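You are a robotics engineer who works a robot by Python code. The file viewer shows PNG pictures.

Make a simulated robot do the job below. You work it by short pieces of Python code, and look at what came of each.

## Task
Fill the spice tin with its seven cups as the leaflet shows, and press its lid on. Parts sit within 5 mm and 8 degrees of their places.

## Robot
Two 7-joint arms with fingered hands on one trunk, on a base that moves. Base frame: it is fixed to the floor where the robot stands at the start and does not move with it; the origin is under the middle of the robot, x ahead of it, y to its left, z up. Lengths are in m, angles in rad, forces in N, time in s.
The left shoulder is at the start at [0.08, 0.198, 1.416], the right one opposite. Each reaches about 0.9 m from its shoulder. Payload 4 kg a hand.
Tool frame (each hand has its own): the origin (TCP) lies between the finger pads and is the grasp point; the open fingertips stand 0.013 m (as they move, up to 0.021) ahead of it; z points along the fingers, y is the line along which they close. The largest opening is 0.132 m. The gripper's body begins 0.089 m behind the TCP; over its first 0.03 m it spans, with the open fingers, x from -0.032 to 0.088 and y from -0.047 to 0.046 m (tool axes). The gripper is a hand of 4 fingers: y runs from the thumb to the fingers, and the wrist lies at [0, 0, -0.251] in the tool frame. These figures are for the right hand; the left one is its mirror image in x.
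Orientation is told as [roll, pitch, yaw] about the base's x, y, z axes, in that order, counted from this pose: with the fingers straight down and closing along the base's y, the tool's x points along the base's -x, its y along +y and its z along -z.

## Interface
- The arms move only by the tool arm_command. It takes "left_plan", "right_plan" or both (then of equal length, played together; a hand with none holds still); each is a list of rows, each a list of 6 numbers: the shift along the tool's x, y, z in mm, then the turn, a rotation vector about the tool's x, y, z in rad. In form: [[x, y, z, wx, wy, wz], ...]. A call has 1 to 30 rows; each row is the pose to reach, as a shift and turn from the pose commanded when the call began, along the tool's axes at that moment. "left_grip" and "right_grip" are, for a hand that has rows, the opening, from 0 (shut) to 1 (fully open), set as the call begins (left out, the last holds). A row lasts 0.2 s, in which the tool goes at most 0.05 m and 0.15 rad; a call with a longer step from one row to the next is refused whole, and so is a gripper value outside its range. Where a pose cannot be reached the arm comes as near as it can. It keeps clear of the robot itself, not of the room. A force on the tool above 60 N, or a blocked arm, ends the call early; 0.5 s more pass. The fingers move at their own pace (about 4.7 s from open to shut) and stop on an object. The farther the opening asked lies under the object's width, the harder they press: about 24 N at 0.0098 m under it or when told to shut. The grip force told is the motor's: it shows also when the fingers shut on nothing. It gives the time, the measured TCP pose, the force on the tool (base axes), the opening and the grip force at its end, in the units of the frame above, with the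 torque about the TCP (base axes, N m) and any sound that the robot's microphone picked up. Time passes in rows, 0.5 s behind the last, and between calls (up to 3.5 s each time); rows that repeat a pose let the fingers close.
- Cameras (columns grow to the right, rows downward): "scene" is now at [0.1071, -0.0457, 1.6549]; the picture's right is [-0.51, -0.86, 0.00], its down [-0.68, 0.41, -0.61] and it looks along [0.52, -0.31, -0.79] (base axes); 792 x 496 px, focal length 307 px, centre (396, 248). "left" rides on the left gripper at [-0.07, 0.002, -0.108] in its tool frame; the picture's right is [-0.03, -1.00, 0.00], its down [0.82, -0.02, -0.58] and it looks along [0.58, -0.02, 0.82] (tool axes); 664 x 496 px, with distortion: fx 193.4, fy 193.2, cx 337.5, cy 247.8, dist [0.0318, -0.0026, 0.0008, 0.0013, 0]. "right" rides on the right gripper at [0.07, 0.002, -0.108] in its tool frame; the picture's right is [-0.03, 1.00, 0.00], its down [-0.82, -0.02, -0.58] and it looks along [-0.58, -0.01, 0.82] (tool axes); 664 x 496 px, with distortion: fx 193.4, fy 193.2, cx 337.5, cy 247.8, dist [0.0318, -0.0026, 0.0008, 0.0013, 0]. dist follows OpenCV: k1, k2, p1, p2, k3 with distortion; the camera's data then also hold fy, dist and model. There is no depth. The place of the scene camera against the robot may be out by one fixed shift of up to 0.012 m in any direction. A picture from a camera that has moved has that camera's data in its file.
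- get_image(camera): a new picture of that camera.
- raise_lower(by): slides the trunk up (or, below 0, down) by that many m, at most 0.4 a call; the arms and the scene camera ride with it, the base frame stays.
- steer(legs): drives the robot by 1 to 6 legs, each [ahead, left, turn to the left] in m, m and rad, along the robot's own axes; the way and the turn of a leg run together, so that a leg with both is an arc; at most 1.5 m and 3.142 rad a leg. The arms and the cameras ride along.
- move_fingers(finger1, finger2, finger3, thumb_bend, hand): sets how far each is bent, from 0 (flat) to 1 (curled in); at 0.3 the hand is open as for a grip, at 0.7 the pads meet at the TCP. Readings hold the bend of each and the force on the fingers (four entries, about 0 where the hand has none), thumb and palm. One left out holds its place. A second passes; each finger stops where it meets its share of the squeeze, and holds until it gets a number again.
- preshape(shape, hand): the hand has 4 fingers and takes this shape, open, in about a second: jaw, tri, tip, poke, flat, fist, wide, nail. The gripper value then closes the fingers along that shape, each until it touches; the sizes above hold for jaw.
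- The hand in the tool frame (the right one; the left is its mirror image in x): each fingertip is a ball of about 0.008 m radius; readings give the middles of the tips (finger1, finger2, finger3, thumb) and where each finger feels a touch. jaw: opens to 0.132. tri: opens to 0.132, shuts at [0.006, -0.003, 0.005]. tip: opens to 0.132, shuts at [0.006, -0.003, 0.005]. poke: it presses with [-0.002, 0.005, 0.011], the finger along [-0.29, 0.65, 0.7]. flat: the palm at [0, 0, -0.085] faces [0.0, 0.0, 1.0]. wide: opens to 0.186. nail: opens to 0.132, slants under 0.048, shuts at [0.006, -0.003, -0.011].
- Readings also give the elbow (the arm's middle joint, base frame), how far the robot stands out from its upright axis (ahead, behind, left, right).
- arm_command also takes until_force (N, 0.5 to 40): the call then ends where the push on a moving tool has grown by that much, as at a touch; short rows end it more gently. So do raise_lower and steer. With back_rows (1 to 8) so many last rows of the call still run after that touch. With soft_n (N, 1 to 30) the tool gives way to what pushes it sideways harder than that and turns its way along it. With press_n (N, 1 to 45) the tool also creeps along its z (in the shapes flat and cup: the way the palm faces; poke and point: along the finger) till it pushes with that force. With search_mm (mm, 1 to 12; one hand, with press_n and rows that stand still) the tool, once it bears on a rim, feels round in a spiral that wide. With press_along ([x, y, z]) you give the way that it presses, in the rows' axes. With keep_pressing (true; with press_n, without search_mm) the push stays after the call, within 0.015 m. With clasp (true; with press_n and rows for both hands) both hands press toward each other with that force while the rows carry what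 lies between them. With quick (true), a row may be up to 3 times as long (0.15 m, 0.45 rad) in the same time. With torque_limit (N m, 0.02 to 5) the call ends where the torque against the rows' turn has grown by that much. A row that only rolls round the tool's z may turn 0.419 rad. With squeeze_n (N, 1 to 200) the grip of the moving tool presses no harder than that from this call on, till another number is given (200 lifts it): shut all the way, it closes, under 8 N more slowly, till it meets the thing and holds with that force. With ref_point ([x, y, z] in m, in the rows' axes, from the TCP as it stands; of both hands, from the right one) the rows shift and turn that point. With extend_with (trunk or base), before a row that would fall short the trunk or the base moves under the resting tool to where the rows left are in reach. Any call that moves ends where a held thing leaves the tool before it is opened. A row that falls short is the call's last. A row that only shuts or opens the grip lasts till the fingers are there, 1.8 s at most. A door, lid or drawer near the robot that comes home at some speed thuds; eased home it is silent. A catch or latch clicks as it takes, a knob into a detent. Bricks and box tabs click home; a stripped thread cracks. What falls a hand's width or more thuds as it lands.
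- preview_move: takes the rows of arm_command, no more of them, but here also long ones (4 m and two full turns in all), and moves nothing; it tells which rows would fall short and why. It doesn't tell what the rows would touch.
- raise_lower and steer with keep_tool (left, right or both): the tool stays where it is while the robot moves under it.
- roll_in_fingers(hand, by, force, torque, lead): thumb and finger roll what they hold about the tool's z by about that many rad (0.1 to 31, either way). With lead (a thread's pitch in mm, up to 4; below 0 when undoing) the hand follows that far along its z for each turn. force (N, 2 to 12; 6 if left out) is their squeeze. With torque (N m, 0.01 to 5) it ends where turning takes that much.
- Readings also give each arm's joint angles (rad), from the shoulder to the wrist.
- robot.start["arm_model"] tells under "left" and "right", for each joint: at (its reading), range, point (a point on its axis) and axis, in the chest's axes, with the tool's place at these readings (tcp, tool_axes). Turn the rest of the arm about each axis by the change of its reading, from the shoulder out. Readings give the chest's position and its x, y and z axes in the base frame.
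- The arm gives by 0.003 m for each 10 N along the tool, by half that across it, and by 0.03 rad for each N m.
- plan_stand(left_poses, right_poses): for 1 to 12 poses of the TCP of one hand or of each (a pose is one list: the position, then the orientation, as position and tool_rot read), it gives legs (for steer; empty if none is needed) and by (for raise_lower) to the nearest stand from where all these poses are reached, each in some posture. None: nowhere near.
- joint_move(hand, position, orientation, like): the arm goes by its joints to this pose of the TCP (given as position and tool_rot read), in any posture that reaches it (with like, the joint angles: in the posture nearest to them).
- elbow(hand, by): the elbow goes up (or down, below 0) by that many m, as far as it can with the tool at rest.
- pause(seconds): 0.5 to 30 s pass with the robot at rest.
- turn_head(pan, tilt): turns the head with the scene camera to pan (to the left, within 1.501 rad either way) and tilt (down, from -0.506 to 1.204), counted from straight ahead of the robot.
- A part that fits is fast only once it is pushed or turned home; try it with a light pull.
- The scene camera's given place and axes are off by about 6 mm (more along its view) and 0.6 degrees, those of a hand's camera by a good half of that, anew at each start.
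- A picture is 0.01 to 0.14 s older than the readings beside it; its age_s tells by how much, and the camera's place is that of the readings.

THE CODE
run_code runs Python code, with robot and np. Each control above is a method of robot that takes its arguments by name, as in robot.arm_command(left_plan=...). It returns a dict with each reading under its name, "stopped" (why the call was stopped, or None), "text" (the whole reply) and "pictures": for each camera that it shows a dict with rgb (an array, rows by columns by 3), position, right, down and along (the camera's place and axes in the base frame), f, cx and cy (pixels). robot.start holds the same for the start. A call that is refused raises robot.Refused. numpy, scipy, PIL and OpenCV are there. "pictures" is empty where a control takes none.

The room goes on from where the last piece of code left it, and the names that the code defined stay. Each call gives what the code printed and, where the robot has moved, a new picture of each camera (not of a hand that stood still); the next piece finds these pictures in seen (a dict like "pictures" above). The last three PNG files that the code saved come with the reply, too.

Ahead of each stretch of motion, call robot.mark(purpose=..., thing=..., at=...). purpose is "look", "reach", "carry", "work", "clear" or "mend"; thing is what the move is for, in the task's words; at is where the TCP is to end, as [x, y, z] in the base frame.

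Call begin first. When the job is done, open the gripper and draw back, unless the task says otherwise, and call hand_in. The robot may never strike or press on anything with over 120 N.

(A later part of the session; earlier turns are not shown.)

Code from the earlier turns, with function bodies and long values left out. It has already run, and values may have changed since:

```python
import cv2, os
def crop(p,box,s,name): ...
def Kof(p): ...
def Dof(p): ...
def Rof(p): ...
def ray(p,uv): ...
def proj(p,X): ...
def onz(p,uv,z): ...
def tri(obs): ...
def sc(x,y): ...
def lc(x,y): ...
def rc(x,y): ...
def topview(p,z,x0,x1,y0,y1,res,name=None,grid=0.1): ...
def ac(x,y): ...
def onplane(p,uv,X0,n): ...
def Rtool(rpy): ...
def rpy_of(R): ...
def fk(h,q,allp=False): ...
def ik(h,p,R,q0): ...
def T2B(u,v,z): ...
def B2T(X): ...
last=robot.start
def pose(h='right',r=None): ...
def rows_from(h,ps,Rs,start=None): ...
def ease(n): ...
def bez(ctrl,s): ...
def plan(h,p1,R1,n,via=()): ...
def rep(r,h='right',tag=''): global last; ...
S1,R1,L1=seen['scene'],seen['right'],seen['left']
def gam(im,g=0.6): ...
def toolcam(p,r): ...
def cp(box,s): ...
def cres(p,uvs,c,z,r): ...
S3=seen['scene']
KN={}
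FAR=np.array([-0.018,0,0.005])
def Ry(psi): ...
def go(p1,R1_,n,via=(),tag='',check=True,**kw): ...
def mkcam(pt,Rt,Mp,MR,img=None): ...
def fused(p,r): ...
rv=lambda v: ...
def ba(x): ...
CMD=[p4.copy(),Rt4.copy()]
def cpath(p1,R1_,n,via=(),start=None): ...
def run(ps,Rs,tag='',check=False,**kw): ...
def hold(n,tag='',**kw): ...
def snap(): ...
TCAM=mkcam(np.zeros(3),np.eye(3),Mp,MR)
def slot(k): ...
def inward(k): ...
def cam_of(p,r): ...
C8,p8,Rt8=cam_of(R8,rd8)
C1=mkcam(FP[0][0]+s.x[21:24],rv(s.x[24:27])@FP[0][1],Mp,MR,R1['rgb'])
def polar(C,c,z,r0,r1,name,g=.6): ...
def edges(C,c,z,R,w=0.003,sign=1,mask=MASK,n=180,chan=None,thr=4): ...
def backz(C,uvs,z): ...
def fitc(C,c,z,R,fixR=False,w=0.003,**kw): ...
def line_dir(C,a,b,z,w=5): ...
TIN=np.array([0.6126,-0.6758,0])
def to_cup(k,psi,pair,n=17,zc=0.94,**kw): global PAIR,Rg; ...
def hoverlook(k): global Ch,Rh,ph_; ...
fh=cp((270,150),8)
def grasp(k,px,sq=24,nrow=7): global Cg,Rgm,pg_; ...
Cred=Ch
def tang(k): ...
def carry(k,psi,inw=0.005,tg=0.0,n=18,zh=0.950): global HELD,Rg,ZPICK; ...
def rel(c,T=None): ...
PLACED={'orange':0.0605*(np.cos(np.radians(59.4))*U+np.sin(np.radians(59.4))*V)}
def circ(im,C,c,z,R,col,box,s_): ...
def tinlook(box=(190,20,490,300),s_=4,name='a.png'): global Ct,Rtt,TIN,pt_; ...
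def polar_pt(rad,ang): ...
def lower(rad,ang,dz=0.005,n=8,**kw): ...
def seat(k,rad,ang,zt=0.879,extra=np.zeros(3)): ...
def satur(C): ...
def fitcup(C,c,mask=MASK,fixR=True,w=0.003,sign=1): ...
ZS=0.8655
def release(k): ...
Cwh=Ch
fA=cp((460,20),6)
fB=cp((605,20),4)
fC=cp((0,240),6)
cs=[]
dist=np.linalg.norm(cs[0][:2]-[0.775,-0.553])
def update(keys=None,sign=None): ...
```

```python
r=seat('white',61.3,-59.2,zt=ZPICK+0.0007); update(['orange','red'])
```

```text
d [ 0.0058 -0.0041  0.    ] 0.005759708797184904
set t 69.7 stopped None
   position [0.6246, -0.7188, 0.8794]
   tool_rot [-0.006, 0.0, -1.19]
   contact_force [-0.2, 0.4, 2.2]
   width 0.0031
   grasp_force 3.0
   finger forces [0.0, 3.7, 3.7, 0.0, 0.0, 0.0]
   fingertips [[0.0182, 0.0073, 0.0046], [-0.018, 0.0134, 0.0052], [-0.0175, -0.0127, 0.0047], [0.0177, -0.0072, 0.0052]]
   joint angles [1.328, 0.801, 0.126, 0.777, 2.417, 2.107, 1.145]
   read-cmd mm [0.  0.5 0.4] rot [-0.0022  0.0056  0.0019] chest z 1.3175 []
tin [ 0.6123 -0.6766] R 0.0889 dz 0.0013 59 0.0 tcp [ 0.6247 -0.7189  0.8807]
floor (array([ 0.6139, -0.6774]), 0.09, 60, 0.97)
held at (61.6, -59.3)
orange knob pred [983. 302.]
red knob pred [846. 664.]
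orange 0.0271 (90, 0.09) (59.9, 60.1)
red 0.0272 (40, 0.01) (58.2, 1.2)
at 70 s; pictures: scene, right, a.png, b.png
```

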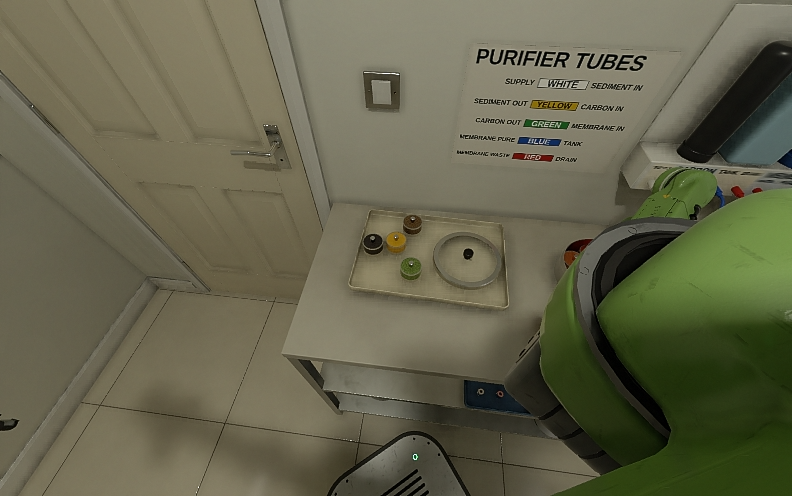

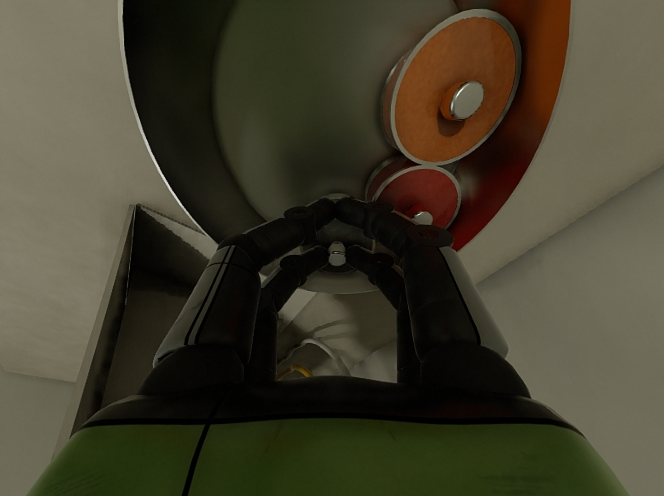

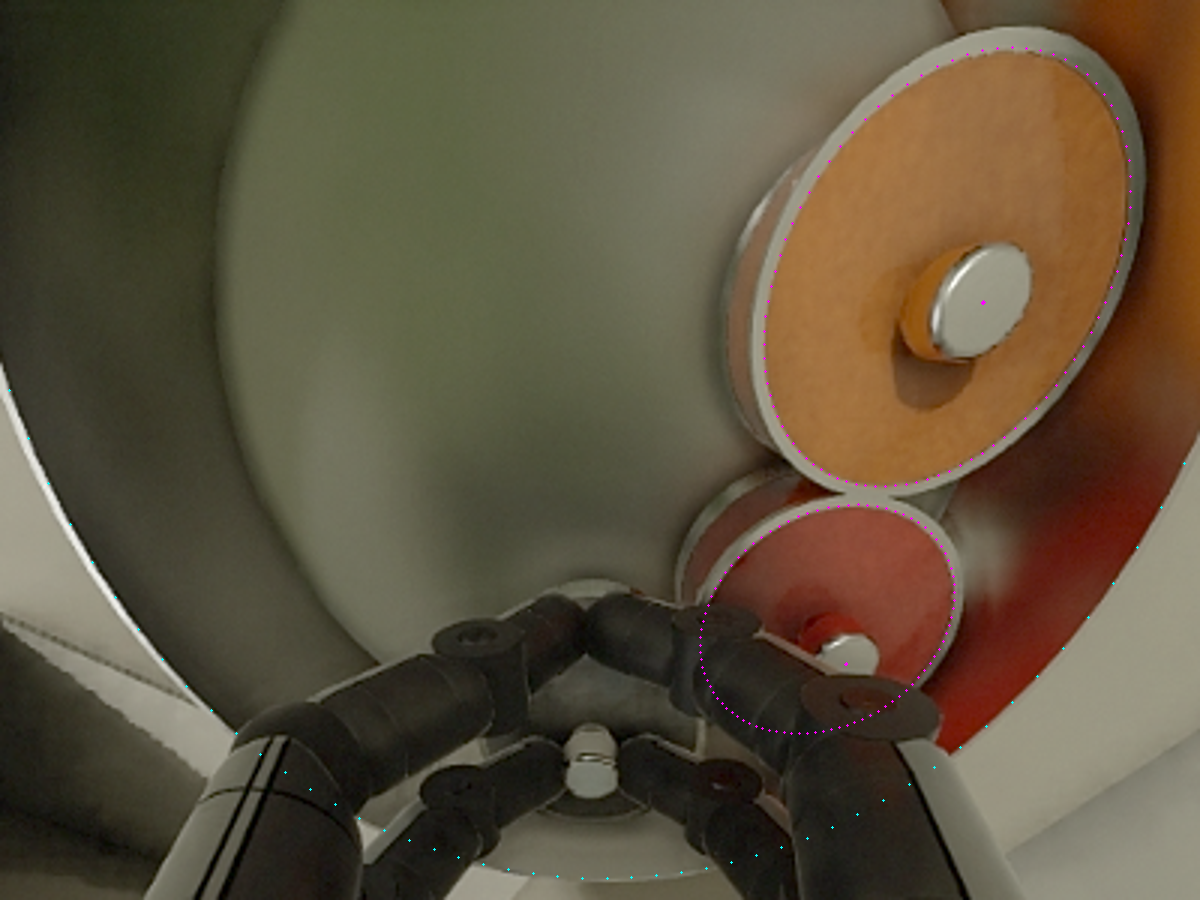

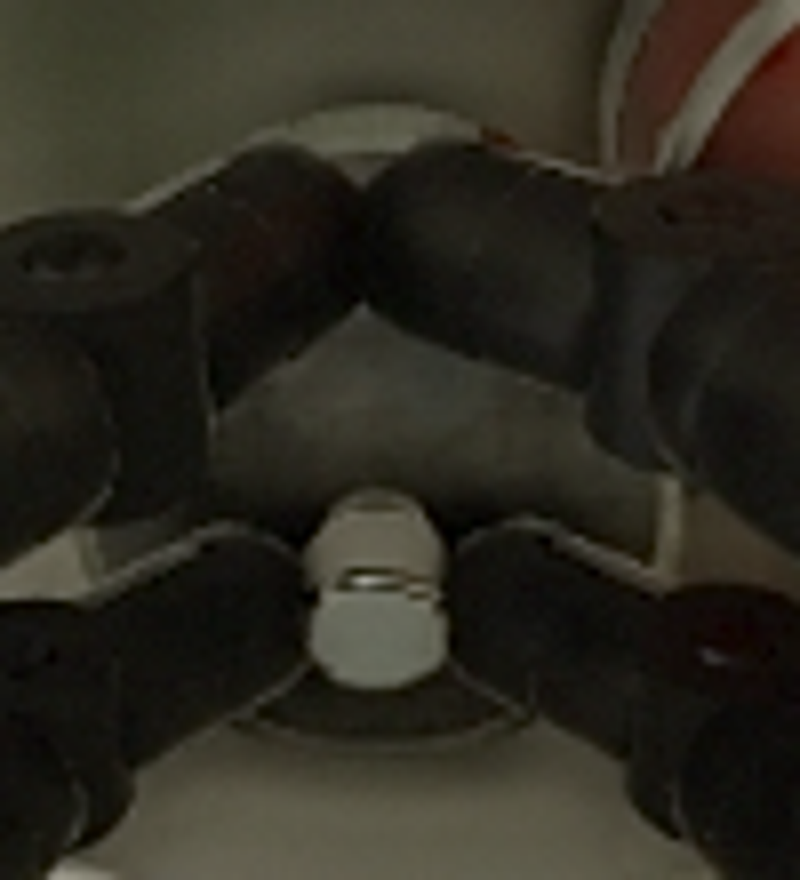

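```python
release('white'); PLACED['white']=polar_pt(60.3,-59.2)-TIN
KN['brown']=KN['brown']+[0.002,-0.0015,0]
r=to_cup('brown',-50,FAR,n=17); hoverlook('brown')
```

```text
open t 70.8 stopped None
   position [0.6251, -0.7195, 0.8785]
   tool_rot [-0.006, 0.002, -1.19]
   contact_force [0.5, -0.7, -0.2]
   width 0.0228
   grasp_force 0.0
   finger forces [0.1, 0.1, 0.1, 0.0, 0.1, 0.0]
   fingertips [[0.0178, 0.0193, 0.0055], [-0.0183, 0.0206, 0.0049], [-0.0175, -0.0193, 0.0056], [0.0178, -0.0198, 0.0054]]
   joint angles [1.328, 0.806, 0.12, 0.77, 2.421, 2.1, 1.15]
   read-cmd mm [ 0.5 -0.2 -0.5] rot [-0.0004  0.0063  0.0019] chest z 1.3175 []
None
[[0.773, -0.556, 0.889], [0.773, -0.556, 0.907], [0.774, -0.554, 0.926], [0.777, -0.533, 0.939], [0.781, -0.503, 0.945], [0.786, -0.467, 0.948], [0.792, -0.426, 0.949], [0.799, -0.382, 0.949], [0.805, -0.336, 0.949], [0.812, -0.288, 0.947], [0.819, -0.24, 0.946], [0.826, -0.193, 0.944], [0.833, -0.149, 0.941], [0.838, -0.108, 0.938], [0.844, -0.072, 0.935], [0.848, -0.041, 0.931], [0.852, -0.017, 0.925], [0.854, -0.003, 0.915], [0.854, -0.001, 0.904], [0.854, -0.001, 0.9]]
to brown t 75.4 stopped None
   position [0.8305, -0.1974, 0.8993]
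   tool_rot [-0.004, -0.002, -1.106]
   contact_force [-0.2, -0.4, -0.1]
   width 0.0228
   grasp_force 0.0
   finger forces [0.0, 0.1, 0.0, 0.0, 0.0, 0.0]
   fingertips [[0.0178, 0.0193, 0.0055], [-0.0183, 0.0206, 0.0049], [-0.0175, -0.0193, 0.0056], [0.0178, -0.0198, 0.0054]]
   joint angles [0.318, 0.799, 0.038, 0.972, 2.311, 2.281, 1.965]
   read-cmd mm [-0.4 -0.1 -0.6] rot [-0.0036  0.0027 -0.0013] chest z 1.3173 []
pred [534.2014 760.6678] fused [ 0.8312 -0.1968  0.8991]
at 75 s; pictures: scene, right, a.png
```

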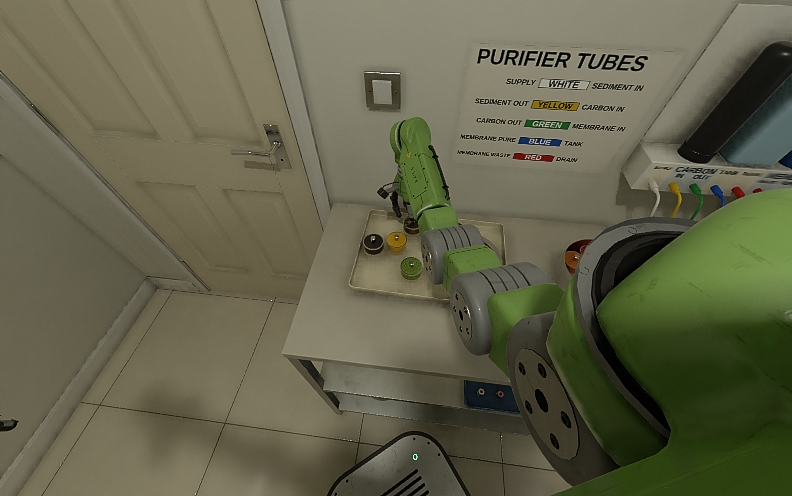

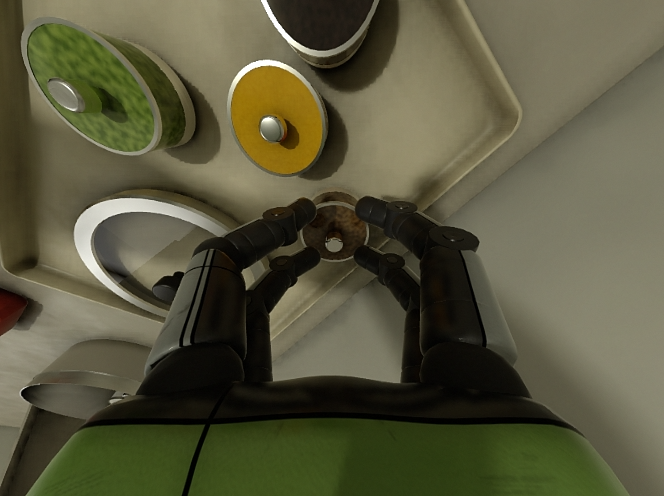

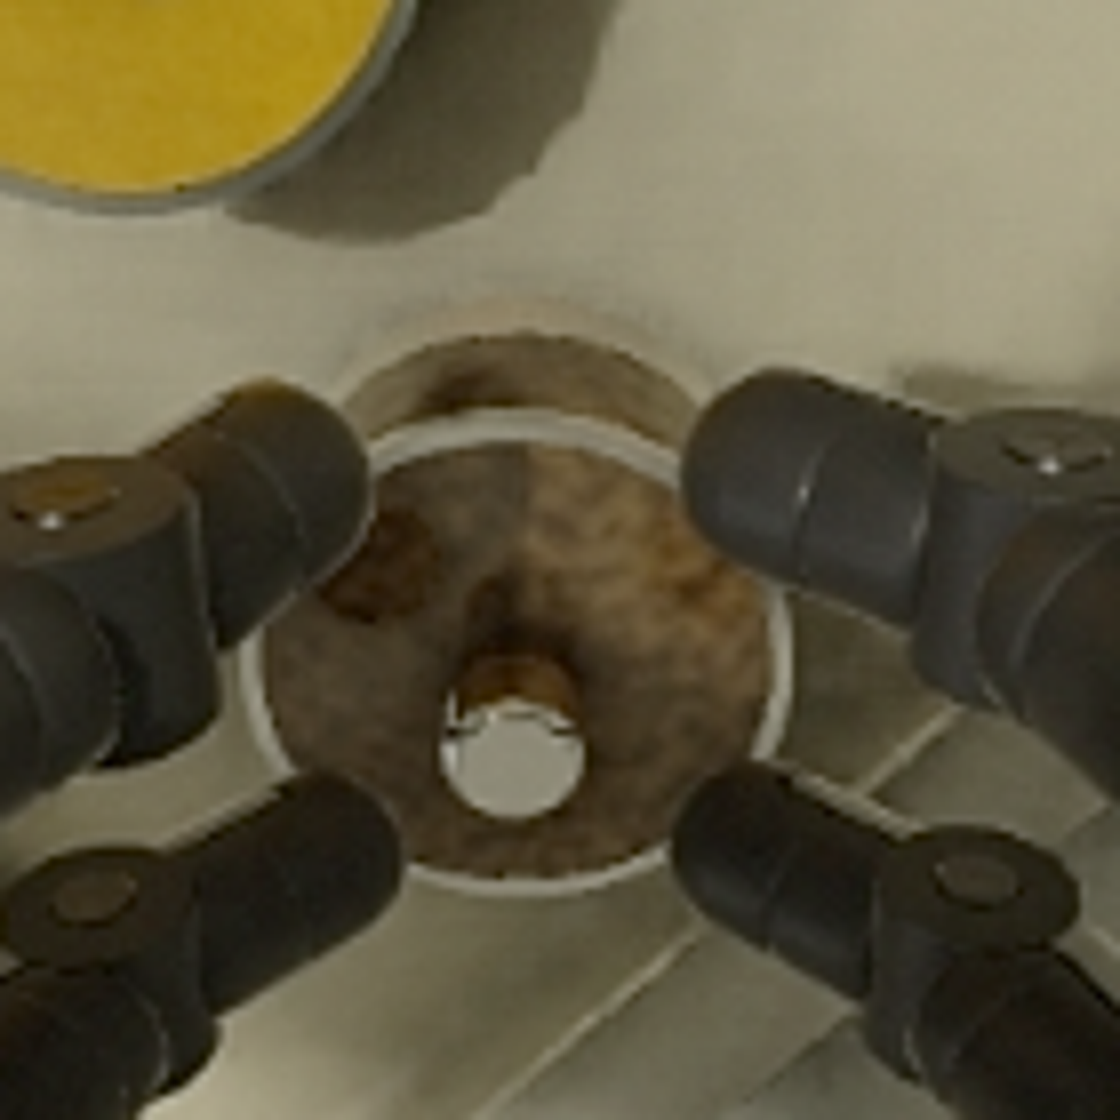

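```python
Cbr=Ch
grasp('brown',(513,767))
```

```text
knob [ 0.8374 -0.215   0.8789] was [ 0.839  -0.2134  0.8789]
down t 76.7 stopped None
   position [0.8292, -0.1998, 0.8791]
   tool_rot [-0.004, -0.002, -1.106]
   contact_force [0.0, -1.0, 0.2]
   width 0.0228
   grasp_force 0.2
   finger forces [0.0, 0.0, 0.1, 0.0, 0.0, 0.0]
   fingertips [[0.0178, 0.0193, 0.0055], [-0.0183, 0.0206, 0.0049], [-0.0175, -0.0193, 0.0056], [0.0178, -0.0198, 0.0054]]
   joint angles [0.323, 0.796, 0.009, 0.958, 2.36, 2.203, 2.009]
   read-cmd mm [-0.2 -0.2 -1.9] rot [-0.0036  0.0027 -0.0013] chest z 1.3173 []
left over [-0.0007  0.0013  0.0013]
close t 78.6 stopped None
   position [0.8298, -0.1993, 0.8801]
   tool_rot [-0.004, -0.004, -1.106]
   contact_force [-0.9, 0.4, 0.9]
   width 0.0047
   grasp_force 2.8
   finger forces [0.0, 4.4, 4.6, 0.1, 0.0, 0.0]
   fingertips [[0.0178, 0.0058, 0.0038], [-0.0171, 0.0129, 0.0057], [-0.0181, -0.0132, 0.0063], [0.018, -0.0072, 0.0042]]
   joint angles [0.321, 0.796, 0.012, 0.96, 2.356, 2.21, 2.007]
   read-cmd mm [ 1.1 -0.9 -2.1] rot [-0.0054  0.0018 -0.0013] chest z 1.3173 []
now [ 0.8303 -0.1989  0.8807] [-0.0007 -0.0001 -0.0005] [None, [-0.0172, 0.0066, 0.0066], [-0.0172, -0.0065, 0.0058], None]
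at 79 s; pictures: scene, right, b.png, a.png
```

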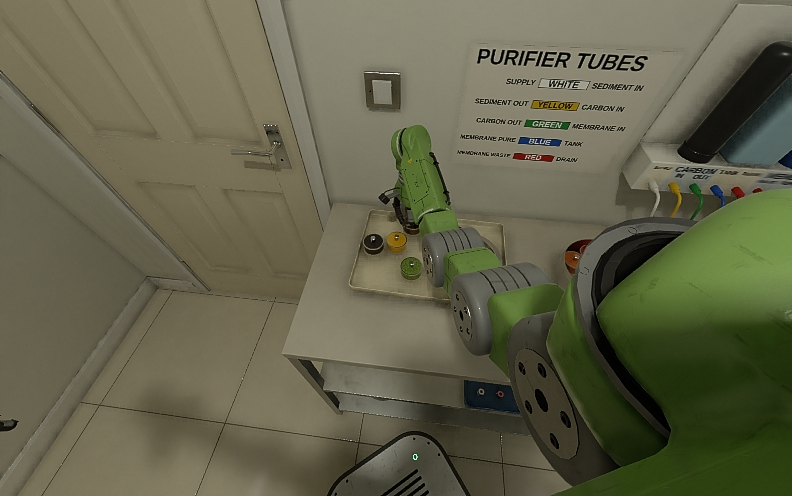

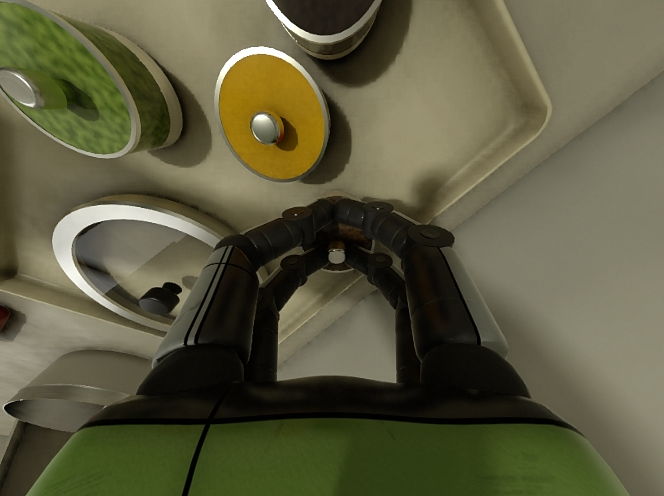

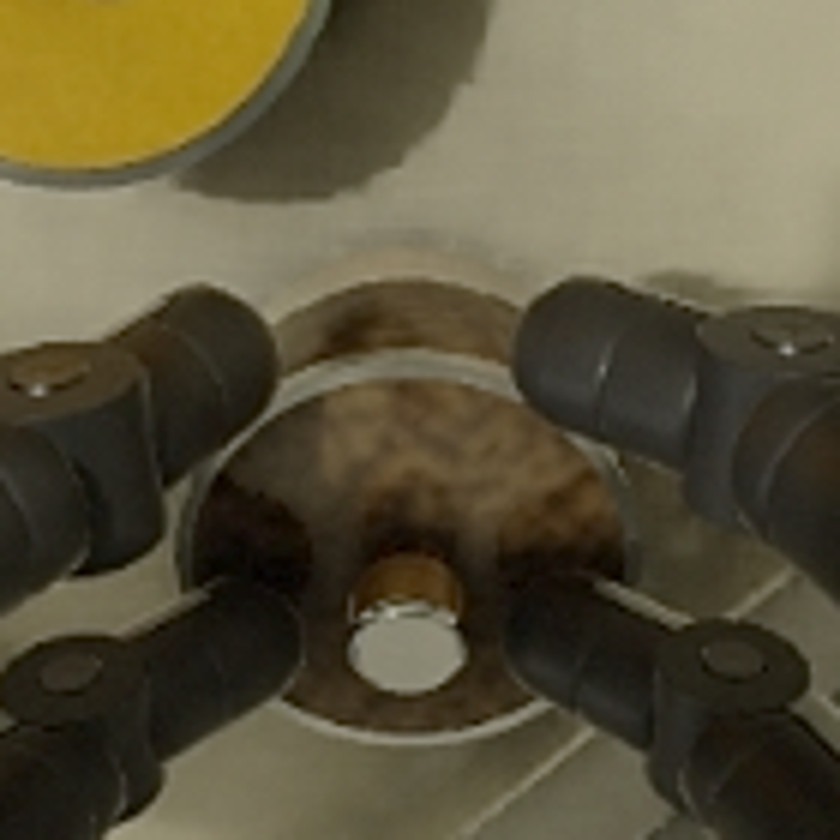

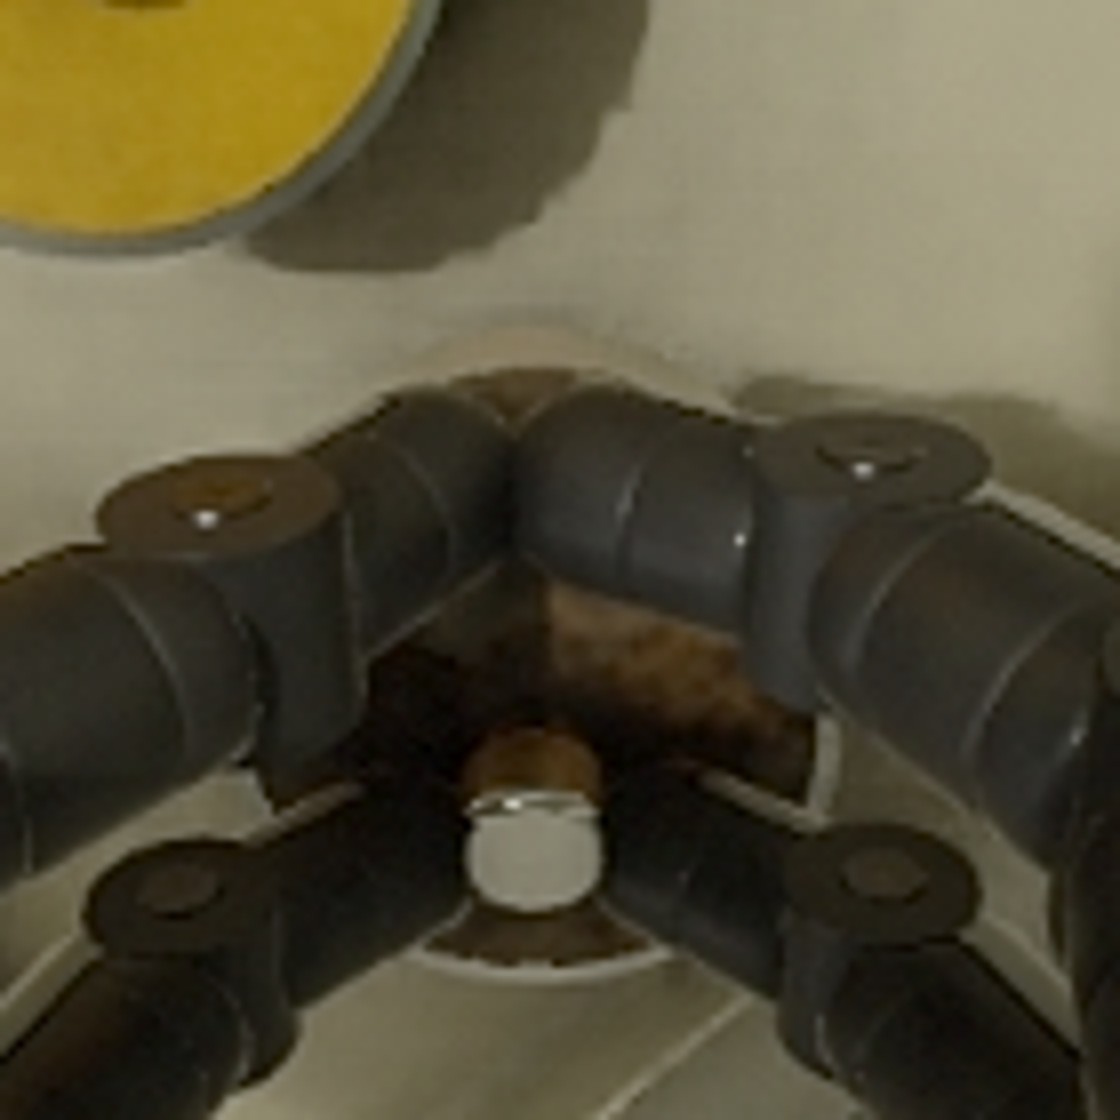

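```python
def inhand(zp,knob,bot,far):
    return [onz(TCAM,fh([knob])[0],zp-0.879)[:2].round(4),round(onz(TCAM,fh([(530,bot)])[0],zp-0.8275)[0]-0.029,4),round(onz(TCAM,fh([(535,far)])[0],zp-0.864)[0]+0.029,4)]
print('red',inhand(0.8783,(533,882),343,1003)); print('white',inhand(0.8798,(537,877),345,1001)); print('brown',inhand(0.8807,(535,862),327,981))
r=carry('brown',-113,inw=0.004,tg=-0.005,n=19); HELD=np.array([-0.0162,-0.0002,0]); tinlook(); update()
```

```text
red [array([-0.0169, -0.0003]), np.float64(-0.0158), np.float64(-0.0163)]
white [array([-0.0175,  0.    ]), np.float64(-0.0165), np.float64(-0.0174)]
brown [array([-0.0165, -0.0001]), np.float64(-0.0149), np.float64(-0.0154)]
[[0.852, -0.003, 0.887], [0.852, -0.003, 0.899], [0.852, -0.003, 0.917], [0.852, -0.003, 0.937], [0.851, -0.007, 0.952], [0.847, -0.026, 0.96], [0.841, -0.05, 0.963], [0.834, -0.079, 0.965], [0.827, -0.112, 0.966], [0.819, -0.148, 0.967], [0.81, -0.186, 0.967], [0.801, -0.226, 0.966], [0.791, -0.266, 0.966], [0.782, -0.307, 0.965], [0.773, -0.347, 0.964], [0.764, -0.385, 0.963], [0.756, -0.42, 0.961], [0.748, -0.453, 0.96], [0.741, -0.482, 0.958], [0.736, -0.506, 0.957], [0.731, -0.525, 0.955], [0.728, -0.54, 0.953], [0.726, -0.548, 0.95]]
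carry brown t 84.3 stopped None
   position [0.582, -0.7013, 0.9526]
   tool_rot [-0.007, -0.002, -2.203]
   contact_force [-0.6, 0.6, -0.5]
   width 0.0004
   grasp_force 3.2
   finger forces [0.1, 0.0, 0.0, 0.0, 0.1, 0.0]
   fingertips [[0.018, 0.0053, 0.0056], [-0.0176, 0.0061, 0.0049], [-0.0182, -0.006, 0.0053], [0.0176, -0.0082, 0.0046]]
   joint angles [1.37, 0.567, 0.426, 0.997, 2.03, 2.653, 1.726]
   read-cmd mm [ 1.2 -1.1  2.6] rot [0.0025 0.0068 0.0012] chest z 1.3171 []
tin [ 0.6133 -0.6761] R 0.0901 dz -0.0001 86 0.1 tcp [ 0.5819 -0.7012  0.9525]
floor (array([ 0.6154, -0.6765]), 0.09, 97, 0.65)
held at (56.2, -124.2)
orange knob pred [685. 120.]
red knob pred [920. 381.]
white knob pred [842. 696.]
orange 0.0271 (71, 0.09) (59.9, 60.2)
red 0.0271 (90, 0.1) (58.2, 1.5)
white 0.0273 (56, 0.31) (60.1, -56.7)
at 84 s; pictures: scene, right, a.png, b.png
```

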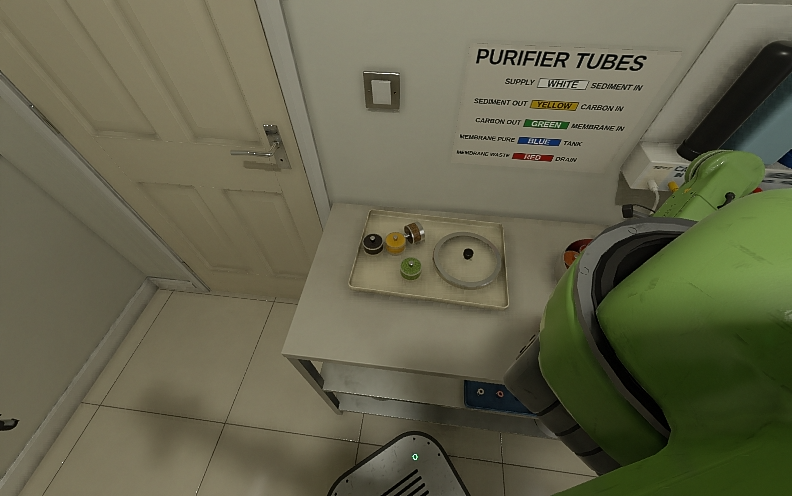

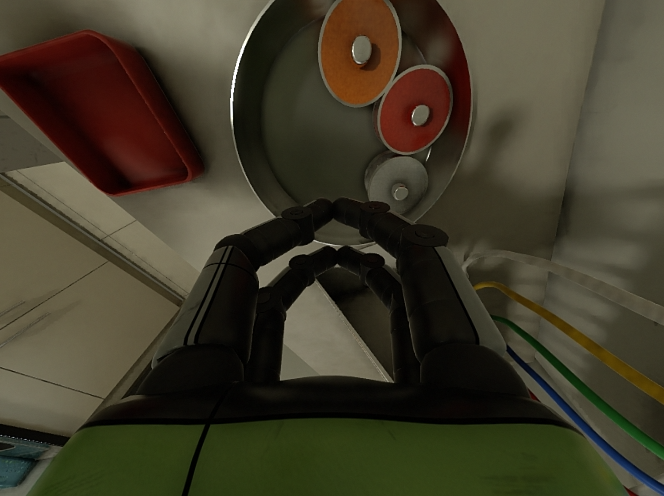

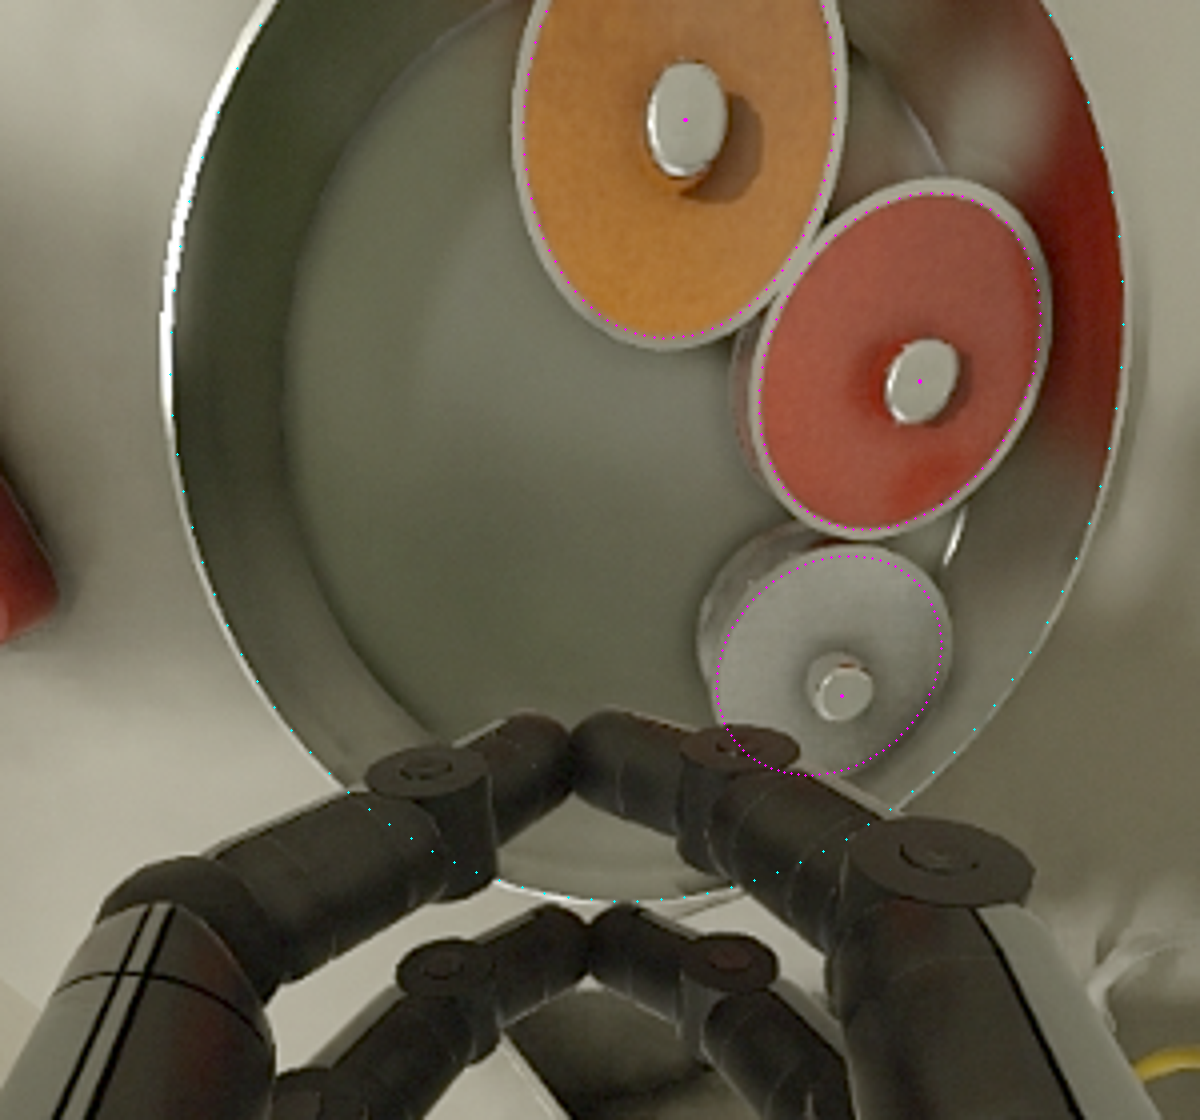

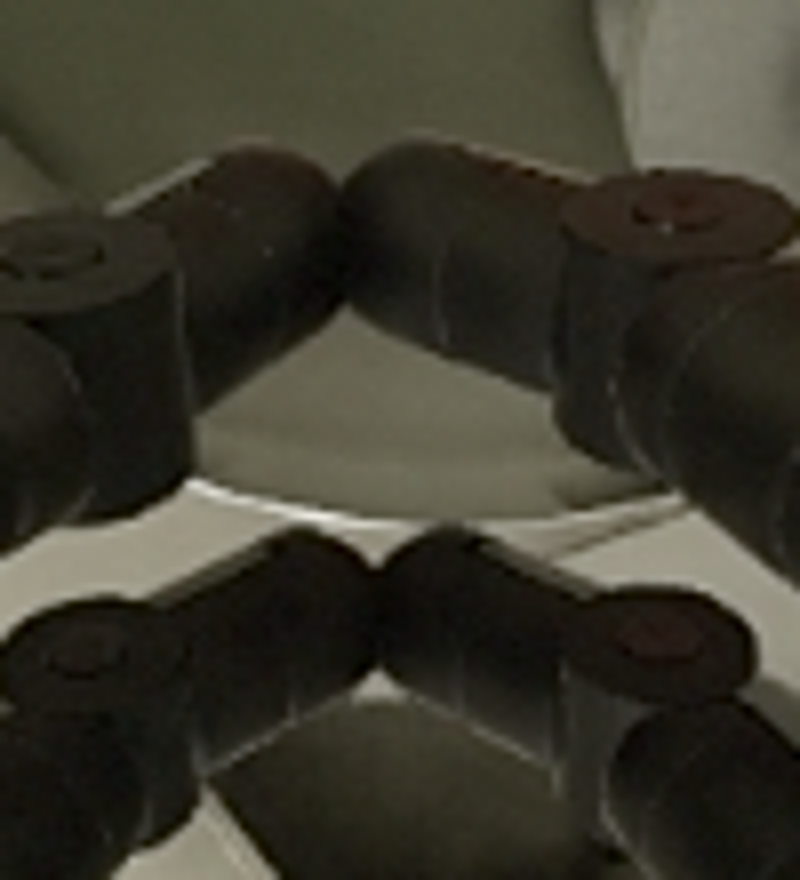

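```python
print(last['text'])
PLACED['white']=polar_pt(60.2,-58.6)-TIN
Sx=seen['scene']; Lx=robot.get_image(camera='left')['pictures']['left']
crop(gam(Sx['rgb'],.7),(350,205,450,290),12,'a.png'); crop(gam(Lx['rgb'],.7),(510,320,664,410),8,'b.png')
```

```text
clock: 84.3
left_position: [0.2903, 0.5409, 0.9984]
left_tool_rot: [-0.004, 0.005, 1.23]
left_contact_force: [-1.4, -0.5, -0.4]
left_torque: [0.0, 0.03, -0.02]
left_width: 0.132
left_grasp_force: 0.2
left_shape: jaw
left_bend: [0.3, 0.3, 0.3, 0.3]
left_finger forces: [0.0, 0.0, 0.0, 0.0, 0.0, 0.0]
left_fingertips: [[-0.0186, 0.074, 0.005], [0.0185, 0.0742, 0.0043], [0.0179, -0.074, 0.0058], [-0.0186, -0.0738, 0.0051]]
left_joint angles: [0.728, 0.175, 1.134, 0.738, 1.892, 2.817, -2.754]
left_elbow: [0.1739, 0.2824, 1.1412]
right_position: [0.582, -0.7013, 0.9526]
right_tool_rot: [-0.007, -0.002, -2.203]
right_contact_force: [-0.6, 0.6, -0.5]
right_torque: [-0.01, 0.0, 0.02]
right_width: 0.0004
right_grasp_force: 3.2
right_shape: tip
right_bend: [0.71, 0.71, 0.71, 0.69]
right_finger forces: [0.1, 0.0, 0.0, 0.0, 0.1, 0.0]
right_fingertips: [[0.018, 0.0053, 0.0056], [-0.0176, 0.0061, 0.0049], [-0.0182, -0.006, 0.0053], [0.0176, -0.0082, 0.0046]]
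right_joint angles: [1.37, 0.567, 0.426, 0.997, 2.03, 2.653, 1.726]
right_elbow: [0.4077, -0.4658, 1.1159]
right joints allow a turn about the tool's z of: [1.222, -5.061]
trunk travel left (down, up): [-0.726, 0.114]
robot x, y, heading: [0.1028, -0.1161, 0.434]
stands out: [0.525, 0.275, 0.597, 0.793]
chest position: [0.1059, -0.1176, 1.3171]
chest axes: [[0.9072, 0.4207, -0.0015], [-0.4207, 0.9072, 0.0007], [0.0016, 0.0, 1.0]]
head pan, tilt: [-0.541, 0.915]
at 84 s; pictures: a.png, b.png
```

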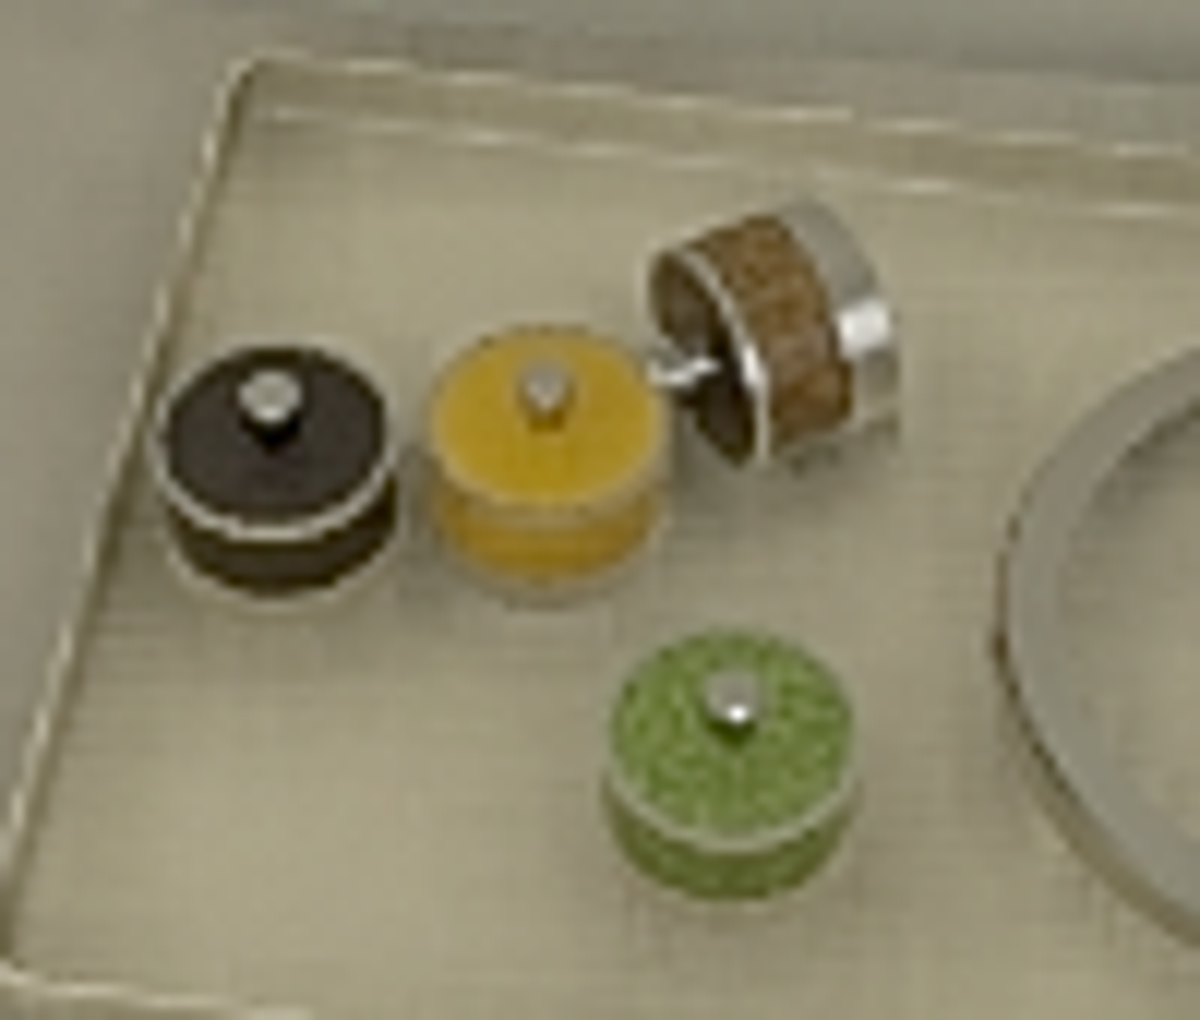

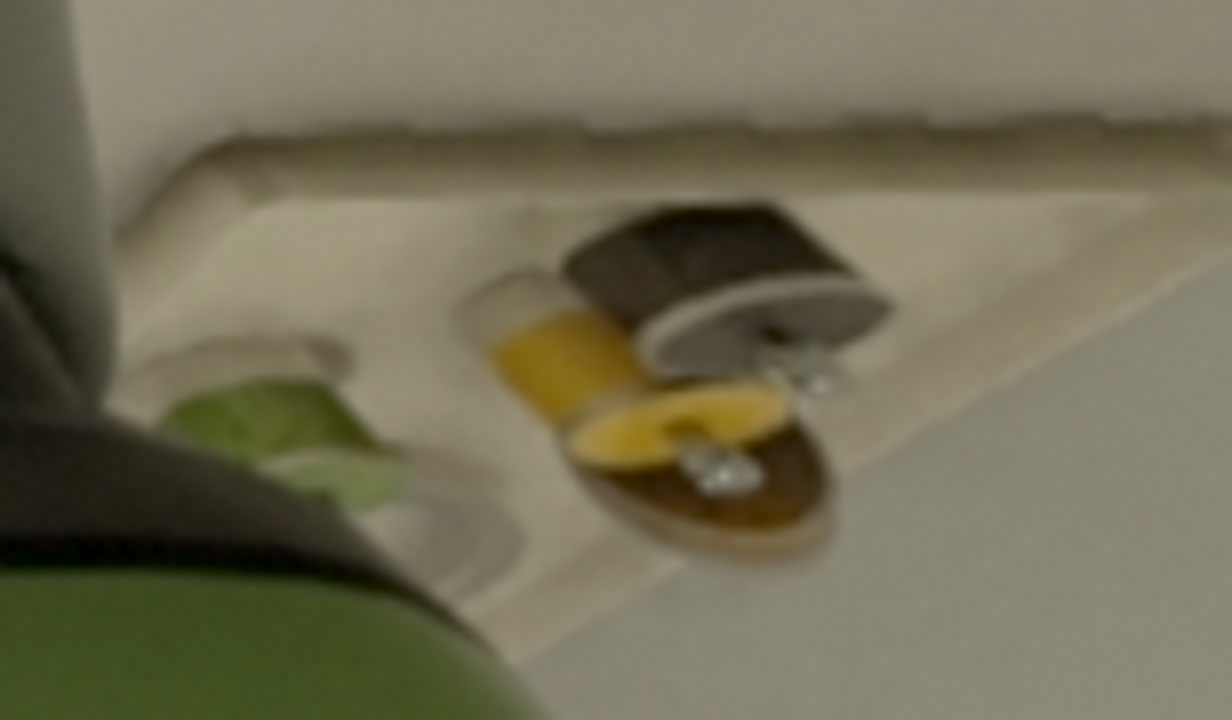

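```python
fs=cp((350,205),12)
for k in KN: KN[k][2]=0.880
ds=[]
for k,px in dict(black=(270,395),yellow=(545,380),green=(735,697)).items():
    X=onz(Sx,fs([px])[0],0.88); ds.append(KN[k]-X); print(k,B2T(X),B2T(KN[k]))
dS=np.mean(ds,0)
print('brown cover centre',B2T(onz(Sx,fs([(712,360)])[0],0.8565)+dS),'knob',B2T(onz(Sx,fs([(660,378)])[0],0.8565)+dS),'bottom',B2T(onz(Sx,fs([(842,312)])[0],0.8565)+dS))
ZST=0.865
for k in ('yellow','black','green'):
    for C in (Cwh,Cbr,Cred):
        try:
            o=fitc(C,KN[k],ZST,0.027,w=0.003,chan=satur(C),n=90)
            if o[2]>70: print(k,o); KN[k][:2]=o[0]
        except Exception as ex: pass
GD=0.0055
PAIR=FAR; R_0=CMD[1]; Rg=Ry(-20); pt=KN['yellow']+[0,0,0.02]-Rg@FAR
robot.mark(purpose="reach",thing="yellow cup",at=list(map(float,pt-[0,0,0.0255])))
b=pt.copy();b[2]=0.95
ps,Rs=cpath(pt,Rg,20,via=[b,b])
r=run(ps,Rs,tag='to yellow',check=True,right_grip=0.18); hoverlook('yellow')
```

```text
black [0.7821 0.0762 0.88  ] [0.7733 0.0902 0.88  ]
yellow [0.7949 0.0119 0.88  ] [0.7884 0.026  0.88  ]
green [ 0.7091 -0.0419  0.88  ] [ 0.704  -0.0261  0.88  ]
brown cover centre [ 0.819  -0.0111  0.8565] knob [0.8117 0.0011 0.8565] bottom [ 0.8387 -0.0418  0.8565]
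yellow (array([ 0.7735, -0.1578]), np.float64(0.026873620775521075), 90, 0.12)
yellow (array([ 0.7733, -0.1587]), np.float64(0.02723604741274222), 88, 0.09)
black (array([ 0.7742, -0.0913]), np.float64(0.02702663088957414), 90, 0.02)
green (array([ 0.6793, -0.1891]), np.float64(0.027098405866836876), 90, 0.02)
green (array([ 0.6793, -0.1885]), np.float64(0.028210312298963144), 75, 0.32)
to yellow t 89.6 stopped None
   position [0.7565, -0.1473, 0.9036]
   tool_rot [-0.007, 0.002, -0.582]
   contact_force [-0.5, -0.3, 0.3]
   width 0.0242
   grasp_force 0.0
   finger forces [0.0, 0.0, 0.0, 0.0, 0.0, 0.1]
   fingertips [[0.0181, 0.0201, 0.0059], [-0.0181, 0.0197, 0.0052], [-0.0179, -0.0197, 0.0052], [0.0187, -0.0197, 0.0053]]
   joint angles [0.206, 0.365, 0.517, 1.056, 2.136, 2.525, 1.375]
   read-cmd mm [-1.8  1.5 -1.4] rot [-0.0048  0.0055 -0.0009] chest z 1.3177 []
pred [534.3921 760.0512] fused [ 0.7566 -0.147   0.9037]
at 90 s; pictures: scene, right, a.png
```

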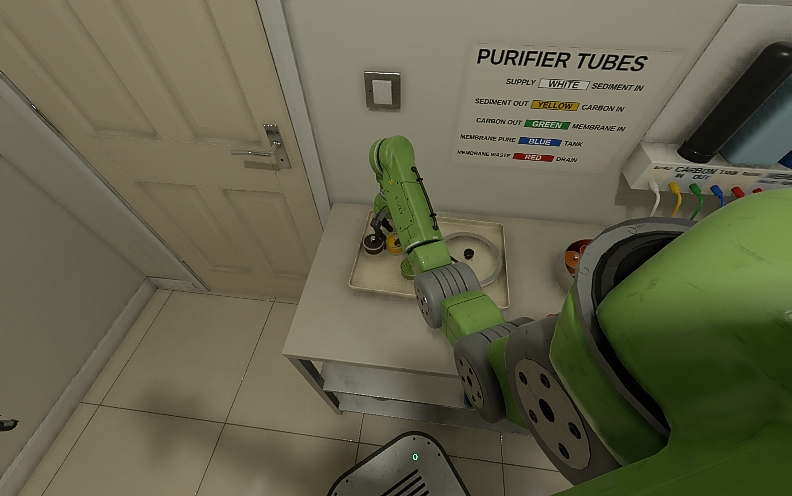

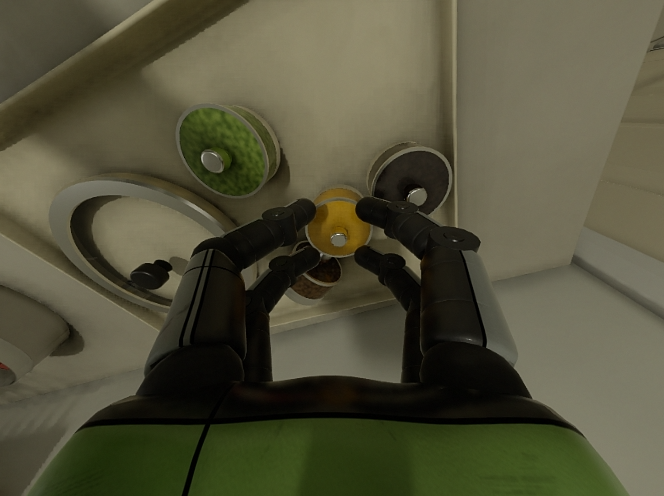

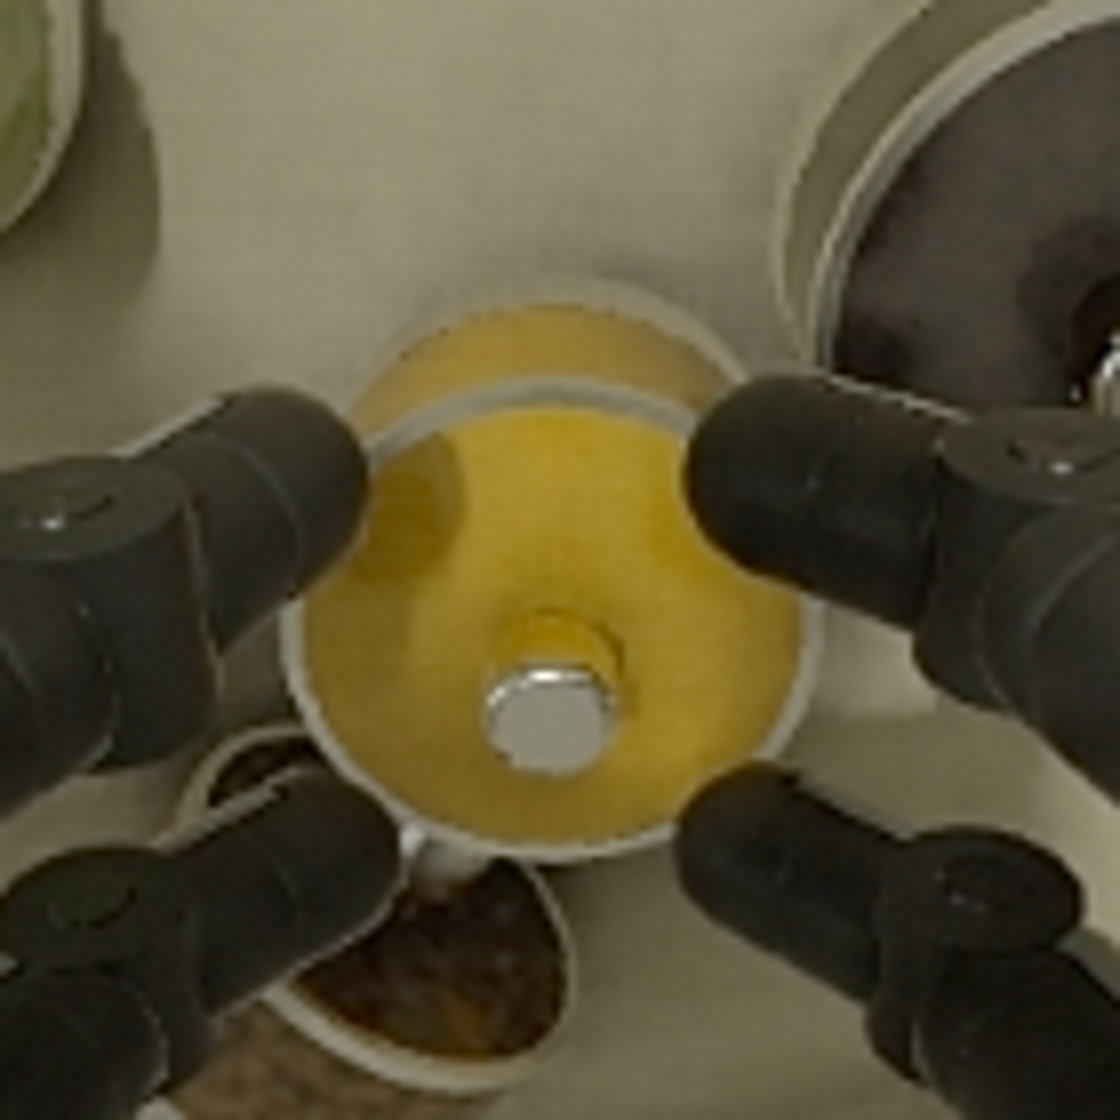

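```python
MOPEN=np.ones((496,664),np.uint8)
for poly in ([(-400,600),(0,440),(235,365),(330,385),(392,470),(370,550),(235,660),(235,770),(-400,900)],
             [(1600,600),(1120,395),(790,355),(700,390),(665,480),(715,575),(895,640),(905,720),(1600,900)],
             [(-200,900),(150,830),(310,750),(390,785),(425,860),(380,935),(220,1040),(220,1300),(-200,1300)],
             [(1400,900),(930,810),(770,742),(685,775),(652,850),(700,920),(860,1010),(860,1300),(1400,1300)]):
    cv2.fillPoly(MOPEN,[np.round(np.array(fh(poly))).astype(np.int32)],0)
def disc(C,k,w=0.006):
    o=fitc(C,KN[k],ZST,0.027,w=w,chan=satur(C),n=120,mask=MOPEN,fixR=True)
    o=fitc(C,o[0],ZST,0.027,w=0.0015,chan=satur(C),n=120,mask=MOPEN)
    print('disc',k,o); return o
def down(k,guess):
    global Cg,pg_,Rgm
    KN[k]=onz(Ch,fh([guess])[0],0.88); print('by knob',KN[k])
    o=disc(Ch,k,w=0.002); assert abs(o[1]-0.027)<0.0007; KN[k][:2]=o[0]
    tgt=KN[k]-[0,0,GD-0.0005]-Rg@(PAIR+[0,-0.0002,0])
    pc=CMD[0]+tgt-ph_
    r=run(*cpath(pc,Rg,4,via=[pc+[0,0,0.016]]),tag='down',until_force=4)
    checkdown(k)
def checkdown(k):
    global Cg,pg_,Rgm,ERR
    Cg,pg_,Rgm=cam_of(snap(),last); o=disc(Cg,k,w=0.002); KN[k][:2]=o[0]
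    ERR=Rgm.T@(KN[k]-[0,0,GD]-pg_)-PAIR; print('tcp',pg_,'knob minus pinch, tool mm',(ERR*1000).round(1),last.get('right_touch'))
    crop(gam(Cg['rgb'],.7),(270,150,410,290),8,'a.png')
Cye=Ch
down('yellow',(550,724))
```

```text
by knob [ 0.7706 -0.1549  0.88  ]
disc yellow (array([ 0.7707, -0.155 ]), np.float64(0.026857954059873266), 64, 0.2)
down t 91.0 stopped None
   position [0.7569, -0.1468, 0.8801]
   tool_rot [-0.007, 0.002, -0.582]
   contact_force [1.3, 0.3, 0.4]
   width 0.0242
   grasp_force 0.1
   finger forces [0.0, 0.0, 0.0, 0.0, 0.2, 0.1]
   fingertips [[0.0181, 0.0201, 0.0059], [-0.0181, 0.0197, 0.0052], [-0.0179, -0.0197, 0.0052], [0.0187, -0.0197, 0.0053]]
   joint angles [0.206, 0.375, 0.44, 1.073, 2.21, 2.428, 1.45]
   read-cmd mm [-0.6 -0.1 -1.2] rot [-0.0048  0.0055 -0.0009] chest z 1.3177 []
disc yellow (array([ 0.7724, -0.1549]), np.float64(0.02673347425497117), 68, 0.23)
tcp [ 0.758  -0.1469  0.8796] knob minus pinch, tool mm [1.6 1.3 0.1] None
at 91 s; pictures: scene, right, a.png
```

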